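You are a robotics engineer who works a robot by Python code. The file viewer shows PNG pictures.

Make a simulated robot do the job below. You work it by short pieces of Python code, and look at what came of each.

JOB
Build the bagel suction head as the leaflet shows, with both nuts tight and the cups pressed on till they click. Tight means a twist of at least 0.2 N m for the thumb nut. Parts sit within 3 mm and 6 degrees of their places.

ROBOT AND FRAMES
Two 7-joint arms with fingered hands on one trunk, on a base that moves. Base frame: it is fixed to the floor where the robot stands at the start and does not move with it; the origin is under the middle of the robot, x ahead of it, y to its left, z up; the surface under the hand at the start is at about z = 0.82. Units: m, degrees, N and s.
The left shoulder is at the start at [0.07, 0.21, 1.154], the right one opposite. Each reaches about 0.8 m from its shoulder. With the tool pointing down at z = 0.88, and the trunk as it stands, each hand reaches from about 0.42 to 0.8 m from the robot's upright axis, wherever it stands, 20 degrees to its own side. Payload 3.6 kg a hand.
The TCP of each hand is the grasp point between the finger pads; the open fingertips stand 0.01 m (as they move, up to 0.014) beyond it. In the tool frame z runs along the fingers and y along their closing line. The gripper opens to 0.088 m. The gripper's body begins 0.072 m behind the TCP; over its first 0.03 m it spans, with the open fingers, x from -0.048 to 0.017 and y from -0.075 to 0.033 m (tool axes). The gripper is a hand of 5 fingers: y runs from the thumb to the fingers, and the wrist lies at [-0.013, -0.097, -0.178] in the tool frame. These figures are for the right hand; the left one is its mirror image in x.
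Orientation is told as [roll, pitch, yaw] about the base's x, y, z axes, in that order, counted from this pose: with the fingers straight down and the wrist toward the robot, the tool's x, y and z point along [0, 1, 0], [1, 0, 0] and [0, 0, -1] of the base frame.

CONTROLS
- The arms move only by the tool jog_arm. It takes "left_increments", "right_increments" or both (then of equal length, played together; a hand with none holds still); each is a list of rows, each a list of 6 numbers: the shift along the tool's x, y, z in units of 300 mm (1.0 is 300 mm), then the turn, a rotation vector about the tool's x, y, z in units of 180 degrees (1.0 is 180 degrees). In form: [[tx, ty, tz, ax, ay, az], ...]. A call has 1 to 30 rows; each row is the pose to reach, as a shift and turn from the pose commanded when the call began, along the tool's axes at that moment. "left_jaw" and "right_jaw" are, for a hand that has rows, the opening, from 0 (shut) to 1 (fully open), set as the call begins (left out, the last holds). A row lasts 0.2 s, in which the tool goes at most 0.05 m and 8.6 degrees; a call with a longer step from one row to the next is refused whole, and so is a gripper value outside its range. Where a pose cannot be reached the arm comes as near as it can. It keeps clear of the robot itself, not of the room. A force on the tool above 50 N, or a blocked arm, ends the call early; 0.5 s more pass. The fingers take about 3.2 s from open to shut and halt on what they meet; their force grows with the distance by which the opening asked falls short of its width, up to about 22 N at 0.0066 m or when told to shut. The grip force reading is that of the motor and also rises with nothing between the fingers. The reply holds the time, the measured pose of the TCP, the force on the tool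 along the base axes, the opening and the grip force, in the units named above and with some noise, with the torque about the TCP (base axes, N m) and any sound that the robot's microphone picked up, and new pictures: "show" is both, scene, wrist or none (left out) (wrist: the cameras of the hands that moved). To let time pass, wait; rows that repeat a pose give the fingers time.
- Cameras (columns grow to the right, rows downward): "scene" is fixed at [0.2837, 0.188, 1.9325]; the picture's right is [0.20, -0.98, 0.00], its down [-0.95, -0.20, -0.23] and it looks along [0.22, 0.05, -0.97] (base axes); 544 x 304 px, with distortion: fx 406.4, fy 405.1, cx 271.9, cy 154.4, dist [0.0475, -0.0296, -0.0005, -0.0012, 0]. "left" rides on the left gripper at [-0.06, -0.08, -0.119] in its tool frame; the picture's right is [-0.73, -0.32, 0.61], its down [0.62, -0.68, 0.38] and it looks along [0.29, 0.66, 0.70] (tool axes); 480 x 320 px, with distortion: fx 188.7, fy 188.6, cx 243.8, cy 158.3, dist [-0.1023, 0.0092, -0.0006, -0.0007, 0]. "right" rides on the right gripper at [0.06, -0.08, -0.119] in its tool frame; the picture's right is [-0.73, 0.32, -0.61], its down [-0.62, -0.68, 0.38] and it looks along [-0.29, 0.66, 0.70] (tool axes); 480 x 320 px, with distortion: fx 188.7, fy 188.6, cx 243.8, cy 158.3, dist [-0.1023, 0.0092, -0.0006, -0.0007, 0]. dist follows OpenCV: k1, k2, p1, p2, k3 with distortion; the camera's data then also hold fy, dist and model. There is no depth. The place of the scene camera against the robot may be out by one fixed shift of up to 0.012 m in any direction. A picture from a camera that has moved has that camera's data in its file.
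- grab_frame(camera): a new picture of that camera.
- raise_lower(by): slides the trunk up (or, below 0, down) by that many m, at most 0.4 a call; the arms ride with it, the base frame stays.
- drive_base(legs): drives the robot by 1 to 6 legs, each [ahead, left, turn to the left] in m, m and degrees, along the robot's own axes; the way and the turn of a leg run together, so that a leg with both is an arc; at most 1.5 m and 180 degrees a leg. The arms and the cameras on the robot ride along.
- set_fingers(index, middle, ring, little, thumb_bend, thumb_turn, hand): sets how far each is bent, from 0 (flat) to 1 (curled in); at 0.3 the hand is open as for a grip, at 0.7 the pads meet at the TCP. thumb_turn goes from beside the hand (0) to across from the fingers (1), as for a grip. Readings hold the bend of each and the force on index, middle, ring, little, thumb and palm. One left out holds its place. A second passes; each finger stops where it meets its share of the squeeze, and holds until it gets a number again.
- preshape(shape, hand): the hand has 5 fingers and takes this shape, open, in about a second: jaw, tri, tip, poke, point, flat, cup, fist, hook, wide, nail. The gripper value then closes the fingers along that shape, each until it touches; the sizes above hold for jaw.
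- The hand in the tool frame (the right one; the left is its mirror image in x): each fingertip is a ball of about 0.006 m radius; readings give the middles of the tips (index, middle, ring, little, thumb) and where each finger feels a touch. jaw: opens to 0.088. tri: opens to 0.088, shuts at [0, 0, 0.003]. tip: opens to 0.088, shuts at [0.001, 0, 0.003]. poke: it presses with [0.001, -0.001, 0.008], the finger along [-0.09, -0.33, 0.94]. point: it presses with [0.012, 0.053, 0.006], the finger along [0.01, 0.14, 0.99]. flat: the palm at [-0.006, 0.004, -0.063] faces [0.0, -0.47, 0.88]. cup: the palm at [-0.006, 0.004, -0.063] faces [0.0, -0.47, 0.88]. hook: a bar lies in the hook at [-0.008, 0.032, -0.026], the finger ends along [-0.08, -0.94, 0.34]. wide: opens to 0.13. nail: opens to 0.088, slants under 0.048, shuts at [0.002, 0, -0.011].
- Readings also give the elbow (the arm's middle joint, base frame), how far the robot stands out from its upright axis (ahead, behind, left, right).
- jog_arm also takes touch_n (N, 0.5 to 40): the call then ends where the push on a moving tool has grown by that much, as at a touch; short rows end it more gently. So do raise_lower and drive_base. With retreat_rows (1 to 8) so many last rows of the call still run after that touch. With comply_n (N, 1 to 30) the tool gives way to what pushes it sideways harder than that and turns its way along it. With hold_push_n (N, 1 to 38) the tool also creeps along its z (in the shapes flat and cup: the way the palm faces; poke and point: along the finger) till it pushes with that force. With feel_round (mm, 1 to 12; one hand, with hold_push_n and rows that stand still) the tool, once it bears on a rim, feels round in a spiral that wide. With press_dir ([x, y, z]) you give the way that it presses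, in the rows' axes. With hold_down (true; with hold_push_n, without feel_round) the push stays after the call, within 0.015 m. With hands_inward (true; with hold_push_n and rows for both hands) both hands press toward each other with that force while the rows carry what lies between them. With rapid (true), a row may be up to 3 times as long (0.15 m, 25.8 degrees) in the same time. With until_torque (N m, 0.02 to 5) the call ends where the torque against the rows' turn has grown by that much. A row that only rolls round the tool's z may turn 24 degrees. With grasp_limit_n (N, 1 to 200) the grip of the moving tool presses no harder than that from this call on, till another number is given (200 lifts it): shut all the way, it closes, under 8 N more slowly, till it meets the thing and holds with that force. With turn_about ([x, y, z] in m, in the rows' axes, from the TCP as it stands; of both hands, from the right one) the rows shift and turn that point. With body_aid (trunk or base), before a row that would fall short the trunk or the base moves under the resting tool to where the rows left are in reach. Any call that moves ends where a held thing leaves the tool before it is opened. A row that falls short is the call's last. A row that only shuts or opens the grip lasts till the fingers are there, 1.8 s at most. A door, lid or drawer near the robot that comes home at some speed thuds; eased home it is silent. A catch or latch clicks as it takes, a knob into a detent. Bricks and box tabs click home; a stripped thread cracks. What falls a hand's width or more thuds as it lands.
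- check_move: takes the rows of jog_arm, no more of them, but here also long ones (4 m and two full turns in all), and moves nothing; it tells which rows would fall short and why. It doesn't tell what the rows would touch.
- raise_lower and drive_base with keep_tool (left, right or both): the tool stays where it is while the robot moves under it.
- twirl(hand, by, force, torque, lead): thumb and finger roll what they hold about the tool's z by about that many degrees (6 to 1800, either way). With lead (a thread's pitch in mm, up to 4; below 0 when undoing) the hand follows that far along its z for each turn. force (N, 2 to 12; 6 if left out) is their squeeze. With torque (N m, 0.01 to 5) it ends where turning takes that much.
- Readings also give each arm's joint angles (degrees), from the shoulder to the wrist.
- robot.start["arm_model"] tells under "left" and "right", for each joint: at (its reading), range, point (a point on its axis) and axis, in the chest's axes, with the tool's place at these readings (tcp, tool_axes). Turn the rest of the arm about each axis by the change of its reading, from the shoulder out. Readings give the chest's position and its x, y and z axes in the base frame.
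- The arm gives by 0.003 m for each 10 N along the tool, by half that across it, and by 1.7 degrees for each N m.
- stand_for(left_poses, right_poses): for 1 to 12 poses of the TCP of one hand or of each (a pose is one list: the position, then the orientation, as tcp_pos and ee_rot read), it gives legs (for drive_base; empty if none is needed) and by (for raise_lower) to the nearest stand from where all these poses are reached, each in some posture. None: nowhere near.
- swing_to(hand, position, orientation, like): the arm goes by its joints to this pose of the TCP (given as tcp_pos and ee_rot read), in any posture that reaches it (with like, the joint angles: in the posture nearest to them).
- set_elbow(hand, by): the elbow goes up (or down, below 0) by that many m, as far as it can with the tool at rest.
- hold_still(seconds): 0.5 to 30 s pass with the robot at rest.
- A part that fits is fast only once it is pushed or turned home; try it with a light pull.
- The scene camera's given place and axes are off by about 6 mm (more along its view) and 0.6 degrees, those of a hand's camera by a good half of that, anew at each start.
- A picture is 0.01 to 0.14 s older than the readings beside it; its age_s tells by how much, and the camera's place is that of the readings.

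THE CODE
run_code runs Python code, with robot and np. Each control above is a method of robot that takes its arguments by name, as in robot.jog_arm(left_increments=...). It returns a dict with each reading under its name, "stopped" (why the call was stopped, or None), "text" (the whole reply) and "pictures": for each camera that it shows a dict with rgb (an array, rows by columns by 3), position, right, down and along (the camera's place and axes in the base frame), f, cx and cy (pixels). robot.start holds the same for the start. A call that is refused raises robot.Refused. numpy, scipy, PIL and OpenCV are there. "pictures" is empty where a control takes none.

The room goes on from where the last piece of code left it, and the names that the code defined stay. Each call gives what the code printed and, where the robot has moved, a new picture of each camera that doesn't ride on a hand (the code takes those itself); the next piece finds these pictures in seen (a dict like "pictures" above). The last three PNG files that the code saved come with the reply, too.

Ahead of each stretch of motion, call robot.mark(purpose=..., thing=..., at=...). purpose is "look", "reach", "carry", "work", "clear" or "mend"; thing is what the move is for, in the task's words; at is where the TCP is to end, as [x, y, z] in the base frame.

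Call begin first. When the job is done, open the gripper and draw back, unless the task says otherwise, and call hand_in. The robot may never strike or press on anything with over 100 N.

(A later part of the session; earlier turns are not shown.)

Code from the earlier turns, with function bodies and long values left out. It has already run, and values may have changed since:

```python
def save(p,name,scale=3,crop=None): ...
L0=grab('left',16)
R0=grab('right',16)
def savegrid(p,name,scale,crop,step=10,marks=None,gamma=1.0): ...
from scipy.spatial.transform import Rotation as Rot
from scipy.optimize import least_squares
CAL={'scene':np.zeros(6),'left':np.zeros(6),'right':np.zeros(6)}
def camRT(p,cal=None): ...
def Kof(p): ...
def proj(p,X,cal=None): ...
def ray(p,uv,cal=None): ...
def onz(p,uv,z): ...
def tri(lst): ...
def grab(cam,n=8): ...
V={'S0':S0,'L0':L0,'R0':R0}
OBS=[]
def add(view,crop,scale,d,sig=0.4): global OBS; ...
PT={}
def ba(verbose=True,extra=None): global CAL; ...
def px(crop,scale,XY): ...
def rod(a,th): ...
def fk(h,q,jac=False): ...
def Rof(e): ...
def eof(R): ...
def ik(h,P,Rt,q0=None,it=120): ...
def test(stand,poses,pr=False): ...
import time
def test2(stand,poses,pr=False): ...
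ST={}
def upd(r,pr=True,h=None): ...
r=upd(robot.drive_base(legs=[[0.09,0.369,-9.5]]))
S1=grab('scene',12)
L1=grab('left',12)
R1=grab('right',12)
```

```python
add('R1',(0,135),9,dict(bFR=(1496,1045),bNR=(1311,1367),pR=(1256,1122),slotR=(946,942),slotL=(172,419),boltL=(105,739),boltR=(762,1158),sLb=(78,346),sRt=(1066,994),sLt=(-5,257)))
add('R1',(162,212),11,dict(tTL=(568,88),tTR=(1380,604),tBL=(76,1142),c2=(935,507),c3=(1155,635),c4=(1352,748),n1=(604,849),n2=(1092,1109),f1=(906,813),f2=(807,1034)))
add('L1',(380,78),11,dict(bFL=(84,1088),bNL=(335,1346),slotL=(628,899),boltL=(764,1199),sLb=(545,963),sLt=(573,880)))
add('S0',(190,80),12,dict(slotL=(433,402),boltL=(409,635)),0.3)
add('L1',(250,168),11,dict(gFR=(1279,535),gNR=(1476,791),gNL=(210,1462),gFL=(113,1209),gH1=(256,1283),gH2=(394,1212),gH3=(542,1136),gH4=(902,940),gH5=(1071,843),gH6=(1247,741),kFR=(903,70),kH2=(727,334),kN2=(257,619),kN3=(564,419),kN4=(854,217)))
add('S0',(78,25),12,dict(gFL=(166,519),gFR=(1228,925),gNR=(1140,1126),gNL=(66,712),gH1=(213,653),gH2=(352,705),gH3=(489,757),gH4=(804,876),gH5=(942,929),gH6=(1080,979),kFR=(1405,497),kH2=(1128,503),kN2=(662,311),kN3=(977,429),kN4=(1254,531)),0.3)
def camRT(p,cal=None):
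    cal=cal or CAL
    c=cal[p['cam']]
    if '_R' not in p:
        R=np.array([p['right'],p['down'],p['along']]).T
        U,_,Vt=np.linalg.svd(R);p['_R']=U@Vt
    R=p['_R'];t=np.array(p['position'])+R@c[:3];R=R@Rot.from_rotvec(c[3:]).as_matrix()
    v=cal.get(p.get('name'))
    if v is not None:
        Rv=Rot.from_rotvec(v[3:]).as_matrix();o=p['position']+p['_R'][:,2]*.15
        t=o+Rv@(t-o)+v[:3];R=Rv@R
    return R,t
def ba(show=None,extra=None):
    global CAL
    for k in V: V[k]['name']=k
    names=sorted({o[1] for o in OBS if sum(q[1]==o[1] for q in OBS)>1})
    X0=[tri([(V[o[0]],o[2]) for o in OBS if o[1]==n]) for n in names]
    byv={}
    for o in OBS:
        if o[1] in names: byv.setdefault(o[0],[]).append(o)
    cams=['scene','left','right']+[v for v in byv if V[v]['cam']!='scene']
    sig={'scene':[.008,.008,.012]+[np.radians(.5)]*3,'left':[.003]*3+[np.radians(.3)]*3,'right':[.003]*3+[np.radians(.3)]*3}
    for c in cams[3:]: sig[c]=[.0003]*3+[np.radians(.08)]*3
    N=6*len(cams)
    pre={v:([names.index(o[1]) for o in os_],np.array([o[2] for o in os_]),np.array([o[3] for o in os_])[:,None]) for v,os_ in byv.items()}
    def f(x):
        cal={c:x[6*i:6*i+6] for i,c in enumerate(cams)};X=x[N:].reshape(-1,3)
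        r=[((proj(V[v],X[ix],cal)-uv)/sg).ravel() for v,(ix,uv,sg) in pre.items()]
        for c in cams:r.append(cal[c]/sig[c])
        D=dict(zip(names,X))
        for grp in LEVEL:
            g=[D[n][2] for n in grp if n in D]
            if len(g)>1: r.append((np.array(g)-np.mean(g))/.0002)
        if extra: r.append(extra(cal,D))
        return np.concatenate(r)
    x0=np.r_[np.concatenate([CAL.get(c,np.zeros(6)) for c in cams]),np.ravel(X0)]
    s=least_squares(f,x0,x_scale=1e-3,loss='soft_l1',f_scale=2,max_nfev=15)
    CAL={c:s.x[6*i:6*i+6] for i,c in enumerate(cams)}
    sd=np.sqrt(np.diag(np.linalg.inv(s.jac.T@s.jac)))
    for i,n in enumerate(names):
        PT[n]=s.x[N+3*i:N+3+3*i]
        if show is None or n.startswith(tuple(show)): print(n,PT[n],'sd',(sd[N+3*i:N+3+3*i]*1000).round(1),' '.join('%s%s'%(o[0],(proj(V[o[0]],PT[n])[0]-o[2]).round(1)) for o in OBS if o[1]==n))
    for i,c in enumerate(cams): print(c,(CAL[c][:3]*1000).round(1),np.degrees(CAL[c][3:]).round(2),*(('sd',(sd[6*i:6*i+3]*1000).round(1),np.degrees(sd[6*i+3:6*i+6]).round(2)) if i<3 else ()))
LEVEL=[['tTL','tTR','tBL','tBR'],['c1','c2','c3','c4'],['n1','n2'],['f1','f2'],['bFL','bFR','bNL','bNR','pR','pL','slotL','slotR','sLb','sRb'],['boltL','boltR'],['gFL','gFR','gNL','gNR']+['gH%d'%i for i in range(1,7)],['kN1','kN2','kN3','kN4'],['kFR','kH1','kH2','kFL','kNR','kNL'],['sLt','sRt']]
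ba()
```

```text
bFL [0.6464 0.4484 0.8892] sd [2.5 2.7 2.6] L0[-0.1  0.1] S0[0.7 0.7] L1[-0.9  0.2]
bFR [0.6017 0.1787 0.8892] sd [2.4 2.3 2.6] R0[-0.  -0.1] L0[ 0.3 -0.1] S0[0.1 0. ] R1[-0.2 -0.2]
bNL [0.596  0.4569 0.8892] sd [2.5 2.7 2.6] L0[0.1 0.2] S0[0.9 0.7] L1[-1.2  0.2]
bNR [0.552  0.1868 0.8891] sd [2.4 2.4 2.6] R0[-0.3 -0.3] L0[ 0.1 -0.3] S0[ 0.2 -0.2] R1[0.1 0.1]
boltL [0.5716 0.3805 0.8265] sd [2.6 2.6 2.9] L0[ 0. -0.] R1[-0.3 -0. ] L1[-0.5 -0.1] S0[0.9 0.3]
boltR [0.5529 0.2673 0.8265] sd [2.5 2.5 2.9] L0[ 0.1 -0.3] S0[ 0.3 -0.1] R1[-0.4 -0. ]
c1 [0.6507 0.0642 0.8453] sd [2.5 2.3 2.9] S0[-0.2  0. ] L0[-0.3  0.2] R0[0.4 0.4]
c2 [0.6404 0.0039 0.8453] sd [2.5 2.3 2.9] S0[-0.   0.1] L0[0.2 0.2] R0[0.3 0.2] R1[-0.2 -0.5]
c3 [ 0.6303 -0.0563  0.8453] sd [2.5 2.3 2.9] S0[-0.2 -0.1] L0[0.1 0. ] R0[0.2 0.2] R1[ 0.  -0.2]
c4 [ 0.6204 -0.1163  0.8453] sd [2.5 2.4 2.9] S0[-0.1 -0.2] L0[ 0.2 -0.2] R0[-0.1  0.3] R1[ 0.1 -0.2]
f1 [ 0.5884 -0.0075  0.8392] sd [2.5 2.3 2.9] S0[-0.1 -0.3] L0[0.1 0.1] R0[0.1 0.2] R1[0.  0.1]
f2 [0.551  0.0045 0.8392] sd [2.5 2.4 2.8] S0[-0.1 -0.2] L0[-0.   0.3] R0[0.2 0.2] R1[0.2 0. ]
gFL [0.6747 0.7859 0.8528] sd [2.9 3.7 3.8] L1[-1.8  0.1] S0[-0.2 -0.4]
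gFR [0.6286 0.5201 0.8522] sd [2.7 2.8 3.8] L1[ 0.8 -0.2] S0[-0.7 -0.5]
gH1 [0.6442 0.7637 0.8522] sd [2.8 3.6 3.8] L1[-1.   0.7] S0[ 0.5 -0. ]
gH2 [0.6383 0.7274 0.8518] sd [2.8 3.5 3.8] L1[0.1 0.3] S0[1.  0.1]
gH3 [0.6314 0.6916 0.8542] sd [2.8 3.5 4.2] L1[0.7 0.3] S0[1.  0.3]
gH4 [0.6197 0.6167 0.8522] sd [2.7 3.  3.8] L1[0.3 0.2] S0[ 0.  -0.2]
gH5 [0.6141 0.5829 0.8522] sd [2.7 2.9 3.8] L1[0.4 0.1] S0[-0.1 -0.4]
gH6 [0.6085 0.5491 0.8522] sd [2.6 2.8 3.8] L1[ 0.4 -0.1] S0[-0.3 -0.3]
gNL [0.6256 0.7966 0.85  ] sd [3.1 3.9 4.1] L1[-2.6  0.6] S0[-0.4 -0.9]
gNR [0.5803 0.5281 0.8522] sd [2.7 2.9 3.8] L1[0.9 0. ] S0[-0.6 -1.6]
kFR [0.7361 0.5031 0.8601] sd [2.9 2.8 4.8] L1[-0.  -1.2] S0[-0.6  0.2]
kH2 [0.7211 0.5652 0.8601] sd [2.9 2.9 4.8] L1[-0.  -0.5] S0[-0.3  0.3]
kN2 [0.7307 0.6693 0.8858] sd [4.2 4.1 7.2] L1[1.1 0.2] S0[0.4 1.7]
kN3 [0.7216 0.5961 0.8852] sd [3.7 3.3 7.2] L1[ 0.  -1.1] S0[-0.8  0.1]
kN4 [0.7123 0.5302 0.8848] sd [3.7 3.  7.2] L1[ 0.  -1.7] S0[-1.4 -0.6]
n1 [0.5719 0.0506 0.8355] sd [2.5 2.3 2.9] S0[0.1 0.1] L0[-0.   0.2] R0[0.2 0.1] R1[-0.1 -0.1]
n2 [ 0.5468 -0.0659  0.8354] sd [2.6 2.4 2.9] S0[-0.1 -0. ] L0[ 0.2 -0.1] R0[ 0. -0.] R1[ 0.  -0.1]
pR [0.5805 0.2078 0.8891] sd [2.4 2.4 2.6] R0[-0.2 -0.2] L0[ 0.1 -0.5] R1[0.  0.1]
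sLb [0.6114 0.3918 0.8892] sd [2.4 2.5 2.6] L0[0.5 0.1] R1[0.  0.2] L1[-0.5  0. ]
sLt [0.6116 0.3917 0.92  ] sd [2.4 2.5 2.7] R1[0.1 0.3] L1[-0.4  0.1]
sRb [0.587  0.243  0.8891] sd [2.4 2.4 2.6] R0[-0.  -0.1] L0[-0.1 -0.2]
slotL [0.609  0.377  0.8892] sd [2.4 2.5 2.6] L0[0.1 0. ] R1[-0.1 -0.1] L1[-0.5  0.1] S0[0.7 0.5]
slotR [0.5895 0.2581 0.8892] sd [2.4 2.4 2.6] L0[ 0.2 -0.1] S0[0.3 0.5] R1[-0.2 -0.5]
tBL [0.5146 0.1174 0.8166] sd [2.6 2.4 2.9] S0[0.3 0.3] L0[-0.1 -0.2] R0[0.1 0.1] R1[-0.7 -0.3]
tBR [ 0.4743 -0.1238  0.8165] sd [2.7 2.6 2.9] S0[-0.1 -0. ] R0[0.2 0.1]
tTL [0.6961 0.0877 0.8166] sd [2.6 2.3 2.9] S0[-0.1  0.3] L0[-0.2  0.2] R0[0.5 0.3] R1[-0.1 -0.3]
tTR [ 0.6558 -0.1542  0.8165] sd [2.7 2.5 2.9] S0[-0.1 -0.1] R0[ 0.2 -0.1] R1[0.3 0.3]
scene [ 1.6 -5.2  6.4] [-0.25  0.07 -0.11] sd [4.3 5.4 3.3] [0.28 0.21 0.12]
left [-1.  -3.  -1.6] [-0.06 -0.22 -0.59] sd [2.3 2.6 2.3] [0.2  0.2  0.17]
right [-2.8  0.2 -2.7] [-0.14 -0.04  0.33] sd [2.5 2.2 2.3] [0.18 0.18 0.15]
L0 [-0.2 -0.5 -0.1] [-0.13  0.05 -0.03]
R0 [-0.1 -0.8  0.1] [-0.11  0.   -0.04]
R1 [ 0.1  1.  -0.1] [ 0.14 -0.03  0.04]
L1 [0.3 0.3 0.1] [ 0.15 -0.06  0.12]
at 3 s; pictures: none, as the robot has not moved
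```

```python
import inspect
_ls=least_squares
def least_squares(f,x0,**k):
    k.pop('loss',None);k.pop('f_scale',None);k['max_nfev']=60
    s=_ls(f,x0,**k);return s
t0=time.time();ba();print(time.time()-t0)
```

```text
bFL [0.6444 0.4443 0.8913] sd [2.3 2.3 2.3] L0[-0.2  0.1] S0[0.  0.1] L1[-0.  -0.1]
bFR [0.5997 0.1776 0.8913] sd [2.2 2.1 2.3] R0[0.1 0.2] L0[0.3 0.1] S0[-0.1 -0.2] R1[-0.1 -0.1]
bNL [0.5945 0.4529 0.8913] sd [2.3 2.3 2.3] L0[-0.1  0.3] S0[0.2 0.2] L1[-0.2 -0.1]
bNR [0.5505 0.1857 0.8912] sd [2.2 2.1 2.3] R0[-0.2 -0.1] L0[ 0.1 -0.1] S0[-0.1 -0.3] R1[0.2 0.2]
boltL [0.5701 0.3776 0.8289] sd [2.4 2.3 2.6] L0[-0.1  0.1] R1[-0.1  0.1] L1[-0.2 -0.1] S0[0.2 0.1]
boltR [0.5515 0.2651 0.8289] sd [2.4 2.2 2.6] L0[ 0.2 -0.1] S0[-0.1 -0.1] R1[-0.1  0.1]
c1 [0.647  0.0642 0.8504] sd [2.3 2.1 2.5] S0[-0.1  0. ] L0[-0.1 -0. ] R0[0.1 0.2]
c2 [0.637  0.005  0.8504] sd [2.2 2.1 2.5] S0[0.  0.1] L0[0.2 0.1] R0[ 0.  -0.1] R1[-0.1 -0.2]
c3 [ 0.627  -0.0543  0.8504] sd [2.2 2.1 2.5] S0[-0.1 -0.1] L0[ 0.1 -0. ] R0[-0. -0.] R1[0.1 0. ]
c4 [ 0.6172 -0.1135  0.8504] sd [2.3 2.1 2.5] S0[ 0.  -0.1] L0[ 0.1 -0.2] R0[-0.3  0.1] R1[ 0.  -0.1]
f1 [ 0.586  -0.0066  0.8434] sd [2.3 2.1 2.5] S0[-0.  -0.2] L0[0.  0.1] R0[0.  0.1] R1[-0.   0.1]
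f2 [0.5491 0.0052 0.8434] sd [2.3 2.1 2.5] S0[-0.  -0.1] L0[-0.1  0.2] R0[0.1 0. ] R1[0.2 0.1]
gFL [0.6774 0.7862 0.8336] sd [2.7 3.  2.9] L1[ 0.1 -0.3] S0[-0.2  0.1]
gFR [0.6316 0.5171 0.8336] sd [2.5 2.4 2.9] L1[-0.   0.1] S0[ 0.1 -0. ]
gH1 [0.6476 0.7652 0.8336] sd [2.7 3.  2.9] L1[-0.  0.] S0[ 0. -0.]
gH2 [0.6419 0.7303 0.8336] sd [2.6 2.9 2.9] L1[ 0.1 -0. ] S0[-0.1 -0.1]
gH3 [0.636  0.6955 0.8336] sd [2.6 2.8 2.9] L1[-0.  0.] S0[ 0. -0.]
gH4 [0.6226 0.6162 0.8336] sd [2.5 2.6 2.9] L1[-0. -0.] S0[0. 0.]
gH5 [0.6167 0.5815 0.8336] sd [2.5 2.5 2.9] L1[-0.1  0.1] S0[0.1 0. ]
gH6 [0.6108 0.5469 0.8336] sd [2.5 2.4 2.9] L1[-0.3 -0. ] S0[0.1 0.2]
gNL [0.6261 0.7939 0.8336] sd [2.7 3.1 2.9] L1[ 0.  -0.1] S0[-0.  0.]
gNR [0.5809 0.5251 0.8335] sd [2.5 2.4 2.9] L1[0.4 0.3] S0[-0.  -0.5]
kFR [0.7395 0.4998 0.8454] sd [2.6 2.4 3.6] L1[-0.1 -0.1] S0[-0.   0.1]
kH2 [0.7248 0.5628 0.8454] sd [2.6 2.5 3.7] L1[0.  0.1] S0[ 0. -0.]
kN2 [0.7442 0.6764 0.8572] sd [2.8 2.8 3.9] L1[0.  0.2] S0[ 0.1 -0.1]
kN3 [0.7306 0.5976 0.8572] sd [2.7 2.6 3.9] L1[ 0.1 -0. ] S0[-0. -0.]
kN4 [0.7194 0.5284 0.8572] sd [2.6 2.4 3.9] L1[0.1 0.1] S0[ 0.  -0.1]
n1 [0.5697 0.0508 0.8399] sd [2.3 2.1 2.5] S0[0.1 0.1] L0[-0.   0.2] R0[ 0.  -0.1] R1[ 0. -0.]
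n2 [ 0.5449 -0.0642  0.8399] sd [2.3 2.2 2.5] S0[0.  0.1] L0[ 0.1 -0.1] R0[-0.1 -0.1] R1[-0.1 -0.1]
pR [0.5788 0.2067 0.8912] sd [2.2 2.1 2.3] R0[-0.1 -0.1] L0[-0.  -0.3] R1[-0.   0.1]
sLb [0.6099 0.3891 0.8913] sd [2.3 2.2 2.3] L0[0.1 0.2] R1[0. 0.] L1[-0.1 -0. ]
sLt [0.6101 0.3891 0.9221] sd [2.2 2.2 2.4] R1[-0.   0.1] L1[-0.1 -0.1]
sRb [0.5851 0.2414 0.8913] sd [2.3 2.2 2.3] R0[-0.   0.1] L0[-0.1 -0. ]
slotL [0.6073 0.3741 0.8913] sd [2.2 2.2 2.3] L0[-0.1  0.1] R1[0.1 0. ] L1[0. 0.] S0[ 0. -0.]
slotR [0.5877 0.2561 0.8913] sd [2.2 2.1 2.3] L0[ 0.2 -0.1] S0[-0.1  0.2] R1[ 0.  -0.2]
tBL [0.5132 0.1168 0.8216] sd [2.4 2.2 2.5] S0[0.2 0.3] L0[-0.  -0.3] R0[-0.  -0.1] R1[-0.3 -0.1]
tBR [ 0.4735 -0.121   0.8216] sd [2.4 2.3 2.5] S0[0.  0.1] R0[ 0.  -0.2]
tTL [0.6921 0.0875 0.8216] sd [2.3 2.1 2.5] S0[-0.2  0.2] L0[-0.2  0.1] R0[0.3 0.1] R1[0. 0.]
tTR [ 0.6522 -0.1508  0.8216] sd [2.4 2.2 2.5] S0[ 0. -0.] R0[ 0.1 -0.3] R1[0.  0.3]
scene [ 3.  -1.7 20.7] [-0.13  0.13 -0.15] sd [3.7 4.7 2.8] [0.24 0.18 0.11]
left [ 0.1 -3.2 -0.2] [ 0.05  0.07 -0.66] sd [2.1 2.2 2.2] [0.19 0.18 0.14]
right [-3.2  0.7 -3. ] [-0.24 -0.02  0.27] sd [2.1 2.1 2.1] [0.17 0.17 0.13]
L0 [-0.1 -0.1  0.1] [-0.05  0.04 -0.  ]
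R0 [0.1 0.1 0. ] [ 0.02 -0.04 -0.01]
R1 [-0.2 -0.  -0. ] [-0.01  0.04 -0.01]
L1 [ 0.2  0.1 -0. ] [ 0.01 -0.06  0.03]
0.330275297164917
at 3 s; pictures: none, as the robot has not moved
```

```python
from scipy.interpolate import PchipInterpolator, splprep, splev
from scipy.spatial.transform import Slerp
CMD={}
def meas(h): return np.array(ST[h+'_tcp_pos']),Rof(ST[h+'_ee_rot'])
def sync(h): CMD[h]=meas(h)
sync('left');sync('right')
def row(h,P,R):
    P0,R0=CMD[h]
    return list(np.r_[R0.T@(np.array(P)-P0)/.3,Rot.from_matrix(R0.T@R).as_rotvec()/np.pi])
def path(h,pts,e=None,step=.04,astep=7.5,rad=.04,rot=(0,1),nmin=2):
    """polyline with rounded corners, eased; returns list of (P,R)"""
    P0,R0=CMD[h];R1=R0 if e is None else (Rof(e) if np.ndim(e)==1 else e)
    W=[P0]+[np.array(p,float) for p in pts];D=[W[0]]
    for i in range(1,len(W)-1):
        a,b,c=W[i-1],W[i],W[i+1];la,lc=np.linalg.norm(a-b),np.linalg.norm(c-b)
        p=b+(a-b)/la*min(rad,la*.5);q=b+(c-b)/lc*min(rad,lc*.5)
        D+=[(1-t)**2*p+2*t*(1-t)*b+t*t*q for t in np.linspace(0,1,12)]
    D=np.array(D+[W[-1]]);s=np.r_[0,np.cumsum(np.linalg.norm(np.diff(D,axis=0),axis=1)+1e-9)]
    rv=Rot.from_matrix(R0.T@R1).as_rotvec();ang=np.degrees(np.linalg.norm(rv))
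    n=max(nmin,int(np.ceil(1.3*max(s[-1]/step,ang/astep/(rot[1]-rot[0])))))
    t=np.arange(1,n+1)/n;u=.4*t+.6*(3*t*t-2*t**3)
    return [(np.array([np.interp(x*s[-1],s,D[:,k]) for k in range(3)]),R0@Rot.from_rotvec(rv*np.clip((x-rot[0])/(rot[1]-rot[0]),0,1)).as_matrix()) for x in u]
def chk(h,pl):
    r=robot.check_move(**{h+'_increments':[row(h,*p) for p in pl]});print(len(pl),'rows:',r['text']);return r
def run(h,pl,jaw=None,pr=True,**k):
    a={h+'_increments':[row(h,*p) for p in pl]}
    if jaw is not None:a[h+'_jaw']=jaw
    r=upd(robot.jog_arm(**a,**k),pr,h)
    if r['stopped'] or any(x in k for x in('hold_push_n','comply_n')): sync(h)
    else:
        CMD[h]=pl[-1]
        P,R=meas(h)
        if pr:print('   err mm',((P-pl[-1][0])*1000).round(1),'deg',np.degrees(Rot.from_matrix(R@pl[-1][1].T).as_rotvec()).round(2))
    return r
robot.mark(purpose='reach',thing='filter',at=[0.549,0.005,0.84])
r=upd(robot.preshape(shape='tip',hand='right'),h='right');print(r['right_fingertips'],r['right_bend'])
for y in (22,-55):
    chk('right',path('right',[[0.549,0.005,0.93],[0.549,0.005,0.84]],[0,0,y]))
```

```text
t 3.8 stopped: None | 
  right [0.6423, 0.1799, 1.0666] [-0.1, 0.2, -9.6] F [0.4, -0.5, -0.6] T [0.0, 0.02, -0.02] w 0.0859 gf 0.0 ff [0.0, 0.0, 0.0, 0.0, 0.0, 0.0] q [106.2, 36.2, -92.8, 107.5, -110.8, 81.0, -106.6]
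[[0.0004, 0.0483, 0.0019], [-0.0059, -0.0033, -0.0378], [-0.0212, -0.0064, -0.0438], [-0.0302, -0.0081, -0.0471], [-0.0001, -0.0502, 0.0008]] [0.31, 0.92, 0.93, 0.92, 0.33, 0.97]
11 rows: every row is in reach
right fingertips at the last pose, as now bent (base frame): [[0.592, 0.021, 0.839], [0.548, -0.004, 0.879], [0.55, -0.018, 0.885], [0.552, -0.028, 0.888], [0.501, -0.015, 0.84]]
11 rows: every row is in reach
right fingertips at the last pose, as now bent (base frame): [[0.575, -0.036, 0.839], [0.54, 0.002, 0.879], [0.527, -0.004, 0.885], [0.518, -0.008, 0.888], [0.519, 0.044, 0.84]]
at 4 s; pictures: scene
```

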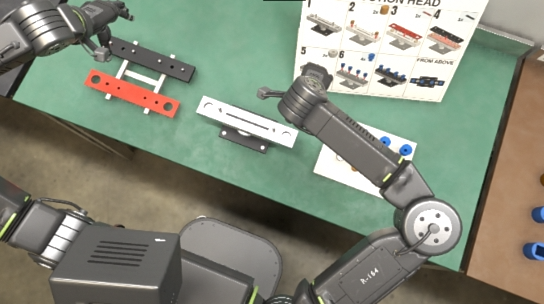

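```python
print(ST['text'])
for h,p0 in (('right',R0),('left',L0)):
    P=np.array(robot.start[h+'_tcp_pos']);R=Rof(robot.start[h+'_ee_rot'])
    print(h,R.T@(p0['position']-P))
MOUNT={}
for h,p0 in (('right',R0),('left',L0)):
    P=np.array(robot.start[h+'_tcp_pos']);R=Rof(robot.start[h+'_ee_rot'])
    MOUNT[h]=(R.T@(p0['position']-P),R.T@p0['_R'])
def tcp_of(p):
    camRT(p);t,Rm=MOUNT[p['cam']];R=p['_R']@Rm.T;return p['position']-R@t,R
for p in (R1,grab('right',1),L1,grab('left',1)):
    P,R=tcp_of(p);print(P,eof(R))
```

```text
time: 3.8
left_tcp_pos: [0.6454, 0.5824, 1.1427]
left_ee_rot: [-0.1, 0.1, -9.6]
left_force: [0.3, -0.2, -0.3]
left_torque: [0.01, -0.01, 0.01]
left_gripper_width: 0.0875
left_gripper_force: 0.0
left_shape: jaw
left_bend: [0.3, 0.3, 0.3, 0.3, 0.3, 0.97]
left_finger forces: [0.0, 0.1, 0.0, 0.0, 0.0, 0.0]
left_fingertips: [[-0.0054, 0.0493, 0.0023], [0.0085, 0.0497, 0.0031], [0.022, 0.0504, -0.0005], [0.0362, 0.0481, -0.0155], [-0.0001, -0.05, 0.0015]]
left_joint angles: [-12.1, 119.3, 28.9, 115.5, 98.1, -60.8, 42.4]
left_elbow: [0.3247, 0.7998, 1.3041]
right_tcp_pos: [0.6423, 0.1799, 1.0666]
right_ee_rot: [-0.1, 0.2, -9.6]
right_force: [0.4, -0.5, -0.6]
right_torque: [0.0, 0.02, -0.02]
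right_gripper_width: 0.0859
right_gripper_force: 0.0
right_shape: tip
right_bend: [0.31, 0.92, 0.93, 0.92, 0.33, 0.97]
right_finger forces: [0.0, 0.0, 0.0, 0.0, 0.0, 0.0]
right_fingertips: [[0.0004, 0.0483, 0.0019], [-0.0059, -0.0033, -0.0378], [-0.0212, -0.0064, -0.0438], [-0.0302, -0.0081, -0.0471], [-0.0001, -0.0502, 0.0008]]
right_joint angles: [106.2, 36.2, -92.8, 107.5, -110.8, 81.0, -106.6]
right_elbow: [0.3798, -0.0565, 1.2248]
trunk travel left (down, up): [-0.689, 0.251]
robot x, y, heading: [0.1204, 0.3578, -9.6]
stands out: [0.6, 0.267, 0.55, 0.428]
chest position: [0.1236, 0.3581, 1.1529]
chest axes: [[0.986, -0.1664, -0.0025], [0.1664, 0.9861, -0.0007], [0.0026, 0.0002, 1.0]]
right [ 0.0606 -0.0803 -0.1186]
left [-0.0591 -0.0778 -0.1181]
[0.6435 0.1818 1.0669] [-0.038  -0.0041 -9.584 ]
[0.6431 0.1791 1.067 ] [-0.0565 -0.0298 -9.7005]
[0.6432 0.5826 1.1444] [-0.048   0.2487 -9.7106]
[0.6424 0.5807 1.1452] [ 0.07    0.1252 -9.5062]
at 4 s; pictures: none, as the robot has not moved
```

```python
MOUNT['right']=(np.array([0.06,-0.08,-0.119]),MOUNT['right'][1]);MOUNT['left']=(np.array([-0.06,-0.08,-0.119]),MOUNT['left'][1])
CMD['right']=(np.array([0.6426,0.1798,1.0667]),Rof([0,0,-9.6]));CMD['left']=(np.array([0.645,0.5815,1.143]),Rof([0,0,-9.6]))
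robot.mark(purpose='reach',thing='filter',at=[0.549,0.005,0.84])
r=run('right',path('right',[[0.549,0.005,0.94],[0.549,0.005,0.875]],[0,0,22],rot=(0,.9)),jaw=0.040/0.088)
print(r['right_fingertips'],r['chest position'])
R2=grab('right',12);V['R2']=R2
P,R=tcp_of(R2);print(P,eof(R))
save(R2,'a.png',3)
ks=[k for k in PT if k[0] in 'tcnf']
savegrid(R2,'b.png',6,(130,70,380,320),marks=proj(R2,[PT[k] for k in ks]))
```

```text
t 6.8 stopped: None | right joints allow a turn about the tool's z of: [140.0, 0.0]
  right [0.5494, 0.005, 0.8755] [0.0, 0.1, 22.0] F [0.3, 0.4, -0.2] T [-0.03, 0.01, 0.02] w 0.0383 gf 0.0 ff [0.0, 0.0, 0.1, 0.1, 0.1, 0.0] q [96.3, 74.4, -116.3, 115.1, -107.9, 34.9, -163.2]
   err mm [0.4 0.  0.5] deg [-0.04  0.09 -0.  ]
[[0.0, 0.0258, 0.0041], [-0.0077, -0.0033, -0.0391], [-0.0213, -0.0055, -0.0458], [-0.0317, -0.0073, -0.0523], [0.0006, -0.0271, 0.0026]] [0.1217, 0.3575, 1.1544]
[0.5473 0.0053 0.8752] [-0.0101  0.0487 21.8224]
at 7 s; pictures: scene, a.png, b.png
```

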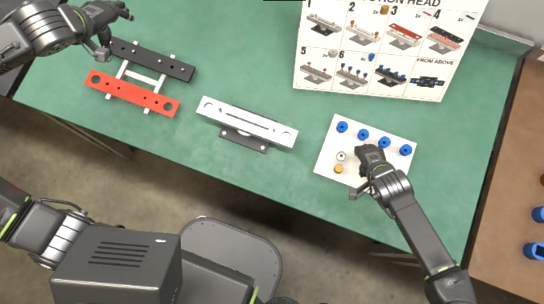

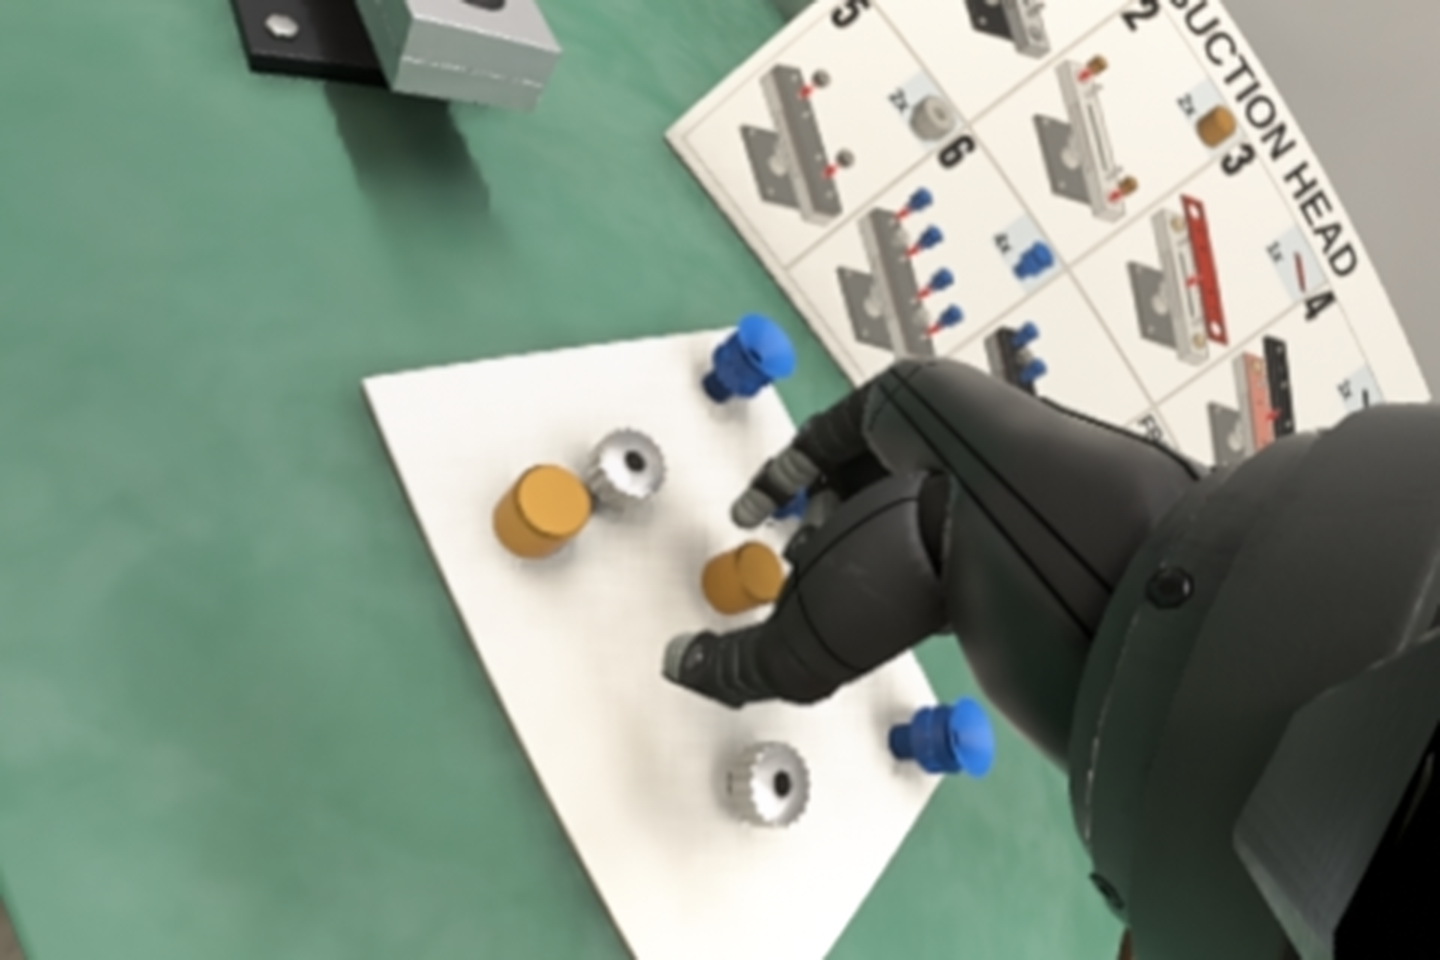

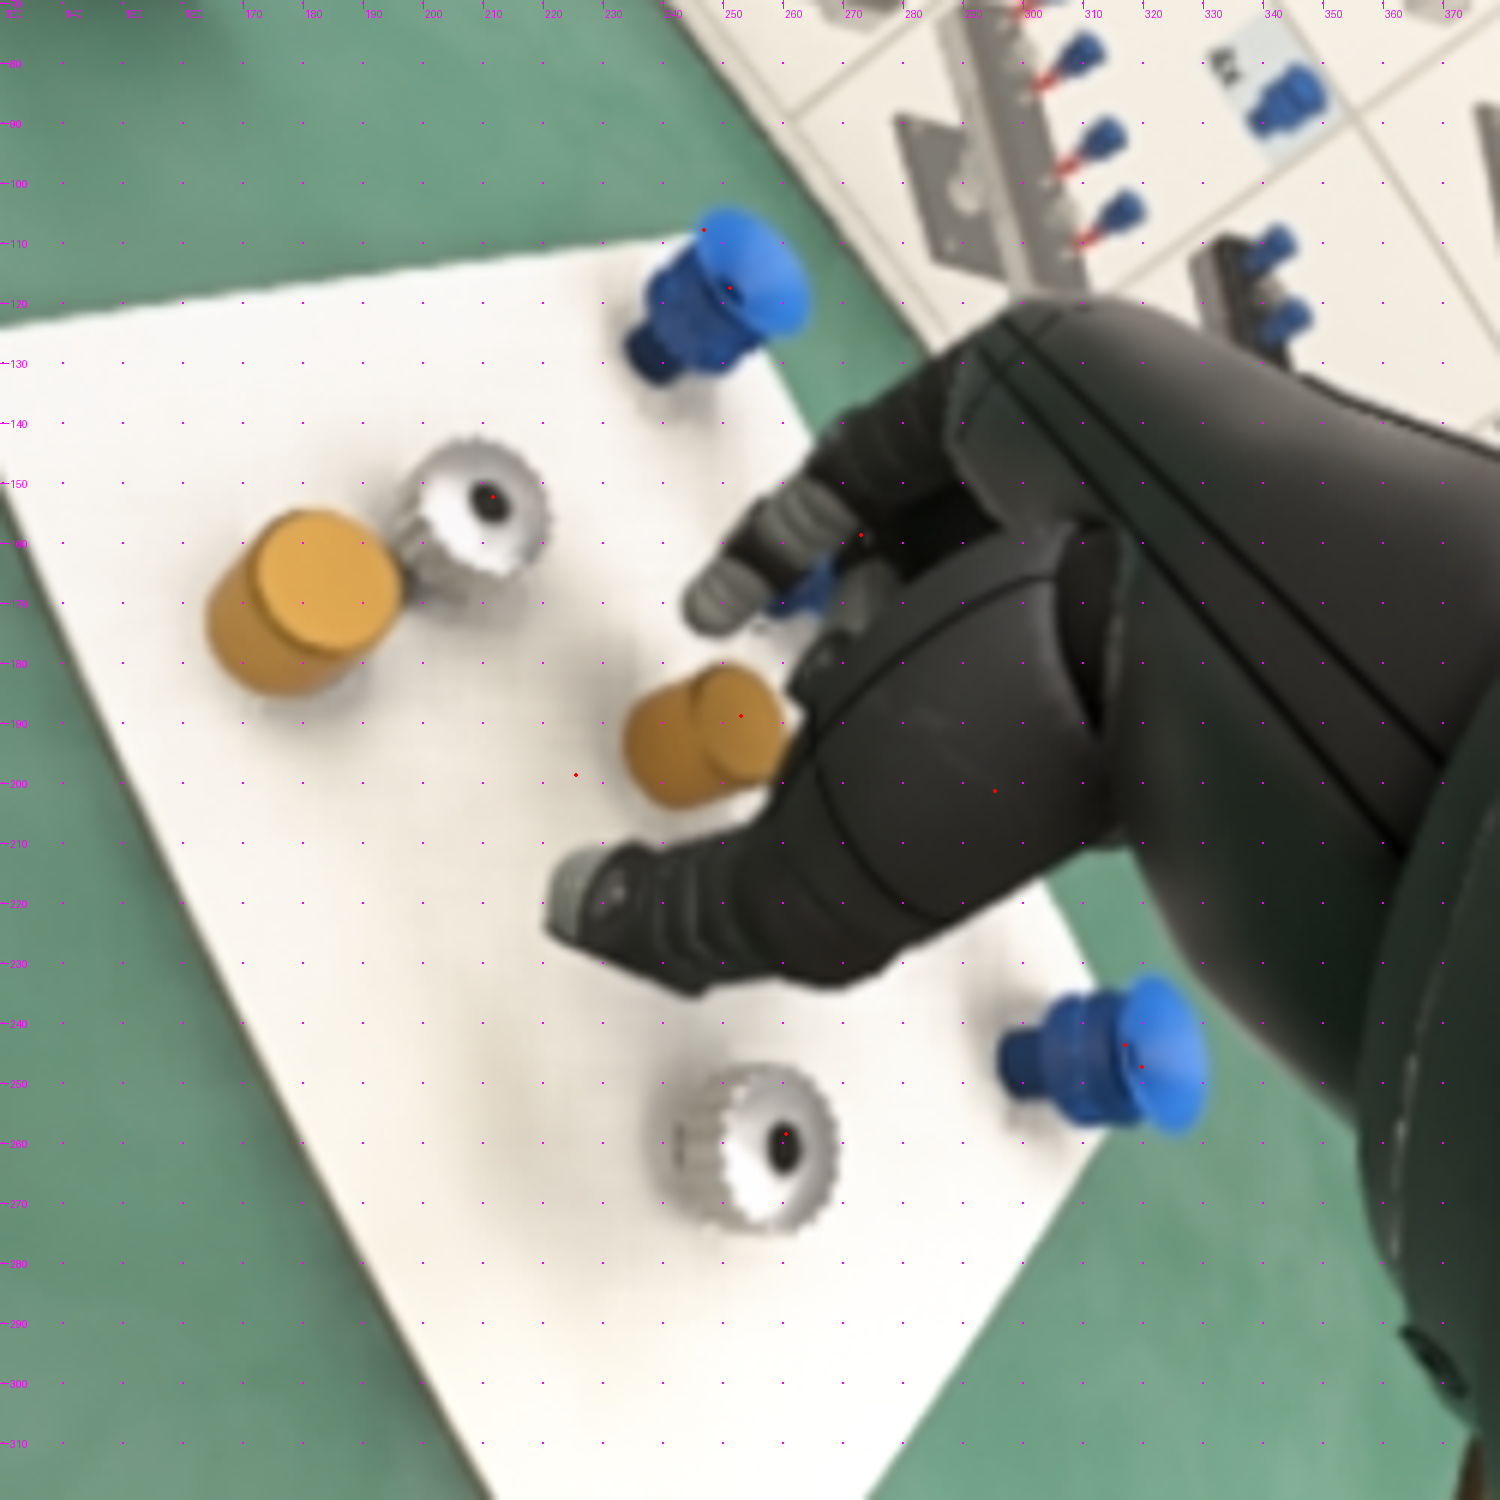

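```python
# camera pose from the TCP reading (less noisy)
Rm={'right':[],'left':[]}
for p,e in ((R0,[0,0,0]),(R1,[0,0,-9.6]),(R2,[0,0,22]),(L0,[0,0,0]),(L1,[0,0,-9.6])):
    camRT(p);Rm[p['cam']].append(Rof(e).T@p['_R'])
for h in Rm: MOUNT[h]=(MOUNT[h][0],Rot.from_matrix(np.array(Rm[h])).mean().as_matrix());print(MOUNT[h][1].T)
def setpose(p,P,R,sg=(.0004,.08)):
    t,M=MOUNT[p['cam']];p.setdefault('rawpos',p['position']);p['position']=np.array(P)+R@t;p['_R']=R@M;p['P']=np.array(P);p['Rt']=R;p['sg']=sg
setpose(R0,[0.5447,-0.0893,1.0678],Rof([0,0,0]));setpose(L0,[0.4793,0.3067,1.1426],Rof([0,0,0]))
setpose(R1,[0.6429,0.1820,1.0667],Rof([0,0.05,-9.6]),(.001,.1));setpose(L1,[0.6452,0.5830,1.1427],Rof([-0.1,0.1,-9.6]),(.001,.1))
setpose(R2,[0.5491,0.005,0.8753],Rof([0,0.05,22]))
def ba(show=None,extra=None,pv=True):
    global CAL
    for k in V: V[k]['name']=k
    cnt={}
    for o in OBS: cnt[o[1]]=cnt.get(o[1],0)+1
    names=sorted(n for n in cnt if cnt[n]>1)
    X0=[tri([(V[o[0]],o[2]) for o in OBS if o[1]==n]) for n in names]
    byv={}
    for o in OBS:
        if o[1] in names: byv.setdefault(o[0],[]).append(o)
    cams=['scene','left','right']+[v for v in byv if V[v]['cam']!='scene']
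    sig={'scene':[.008,.008,.015]+[np.radians(.5)]*3,'left':[.003]*3+[np.radians(.35)]*3,'right':[.003]*3+[np.radians(.35)]*3}
    for c in cams[3:]: sig[c]=[V[c]['sg'][0]]*3+[np.radians(V[c]['sg'][1])]*3
    N=6*len(cams)
    pre={v:([names.index(o[1]) for o in os_],np.array([o[2] for o in os_]),np.array([o[3] for o in os_])[:,None]) for v,os_ in byv.items()}
    def f(x):
        cal={c:x[6*i:6*i+6] for i,c in enumerate(cams)};X=x[N:].reshape(-1,3)
        r=[((proj(V[v],X[ix],cal)-uv)/sg).ravel() for v,(ix,uv,sg) in pre.items()]
        for c in cams:r.append(cal[c]/sig[c])
        D=dict(zip(names,X))
        for grp in LEVEL:
            g=[D[n][2] for n in grp if n in D]
            if len(g)>1: r.append((np.array(g)-np.mean(g))/.0002)
        for e in EXTRA: r.append(np.ravel(e(cal,D)))
        return np.concatenate(r)
    x0=np.r_[np.concatenate([CAL.get(c,np.zeros(6)) for c in cams]),np.ravel(X0)]
    s=_ls(f,x0,x_scale=1e-3,max_nfev=40)
    CAL={c:s.x[6*i:6*i+6] for i,c in enumerate(cams)}
    sd=np.sqrt(np.diag(np.linalg.inv(s.jac.T@s.jac)))
    for i,n in enumerate(names):
        PT[n]=s.x[N+3*i:N+3+3*i]
        if show is None or n.startswith(tuple(show)): print(n,PT[n],'sd',(sd[N+3*i:N+3+3*i]*1000).round(1),' '.join('%s%s'%(o[0],(proj(V[o[0]],PT[n])[0]-o[2]).round(1)) for o in OBS if o[1]==n))
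    for i,c in enumerate(cams):
        if i<3 or pv: print(c,(CAL[c][:3]*1000).round(1),np.degrees(CAL[c][3:]).round(2),*(('sd',(sd[6*i:6*i+3]*1000).round(1),np.degrees(sd[6*i+3:6*i+6]).round(2)) if i<3 else ()))
EXTRA=[]
add('R2',(130,70),6,dict(n1=(490,503),n2=(785,1148),f1=(742,722),f2b=(329,581)),0.35)
S2=grab('scene',12)
savegrid(S2,'a.png',12,(305,105,425,210))
savegrid(R2,'b.png',9,(70,0,240,140))
tips=R2['P']+np.array(ST['right_fingertips'])@R2['Rt'].T
savegrid(R2,'c.png',12,(200,140,300,250),marks=proj(R2,tips))
```

```text
[[-0.7257  0.3237 -0.6071]
 [-0.6238 -0.6818  0.3822]
 [-0.2902  0.6561  0.6967]]
[[-0.7267 -0.3243  0.6056]
 [ 0.6234 -0.6816  0.3831]
 [ 0.2885  0.6559  0.6975]]
at 7 s; pictures: a.png, b.png, c.png
```

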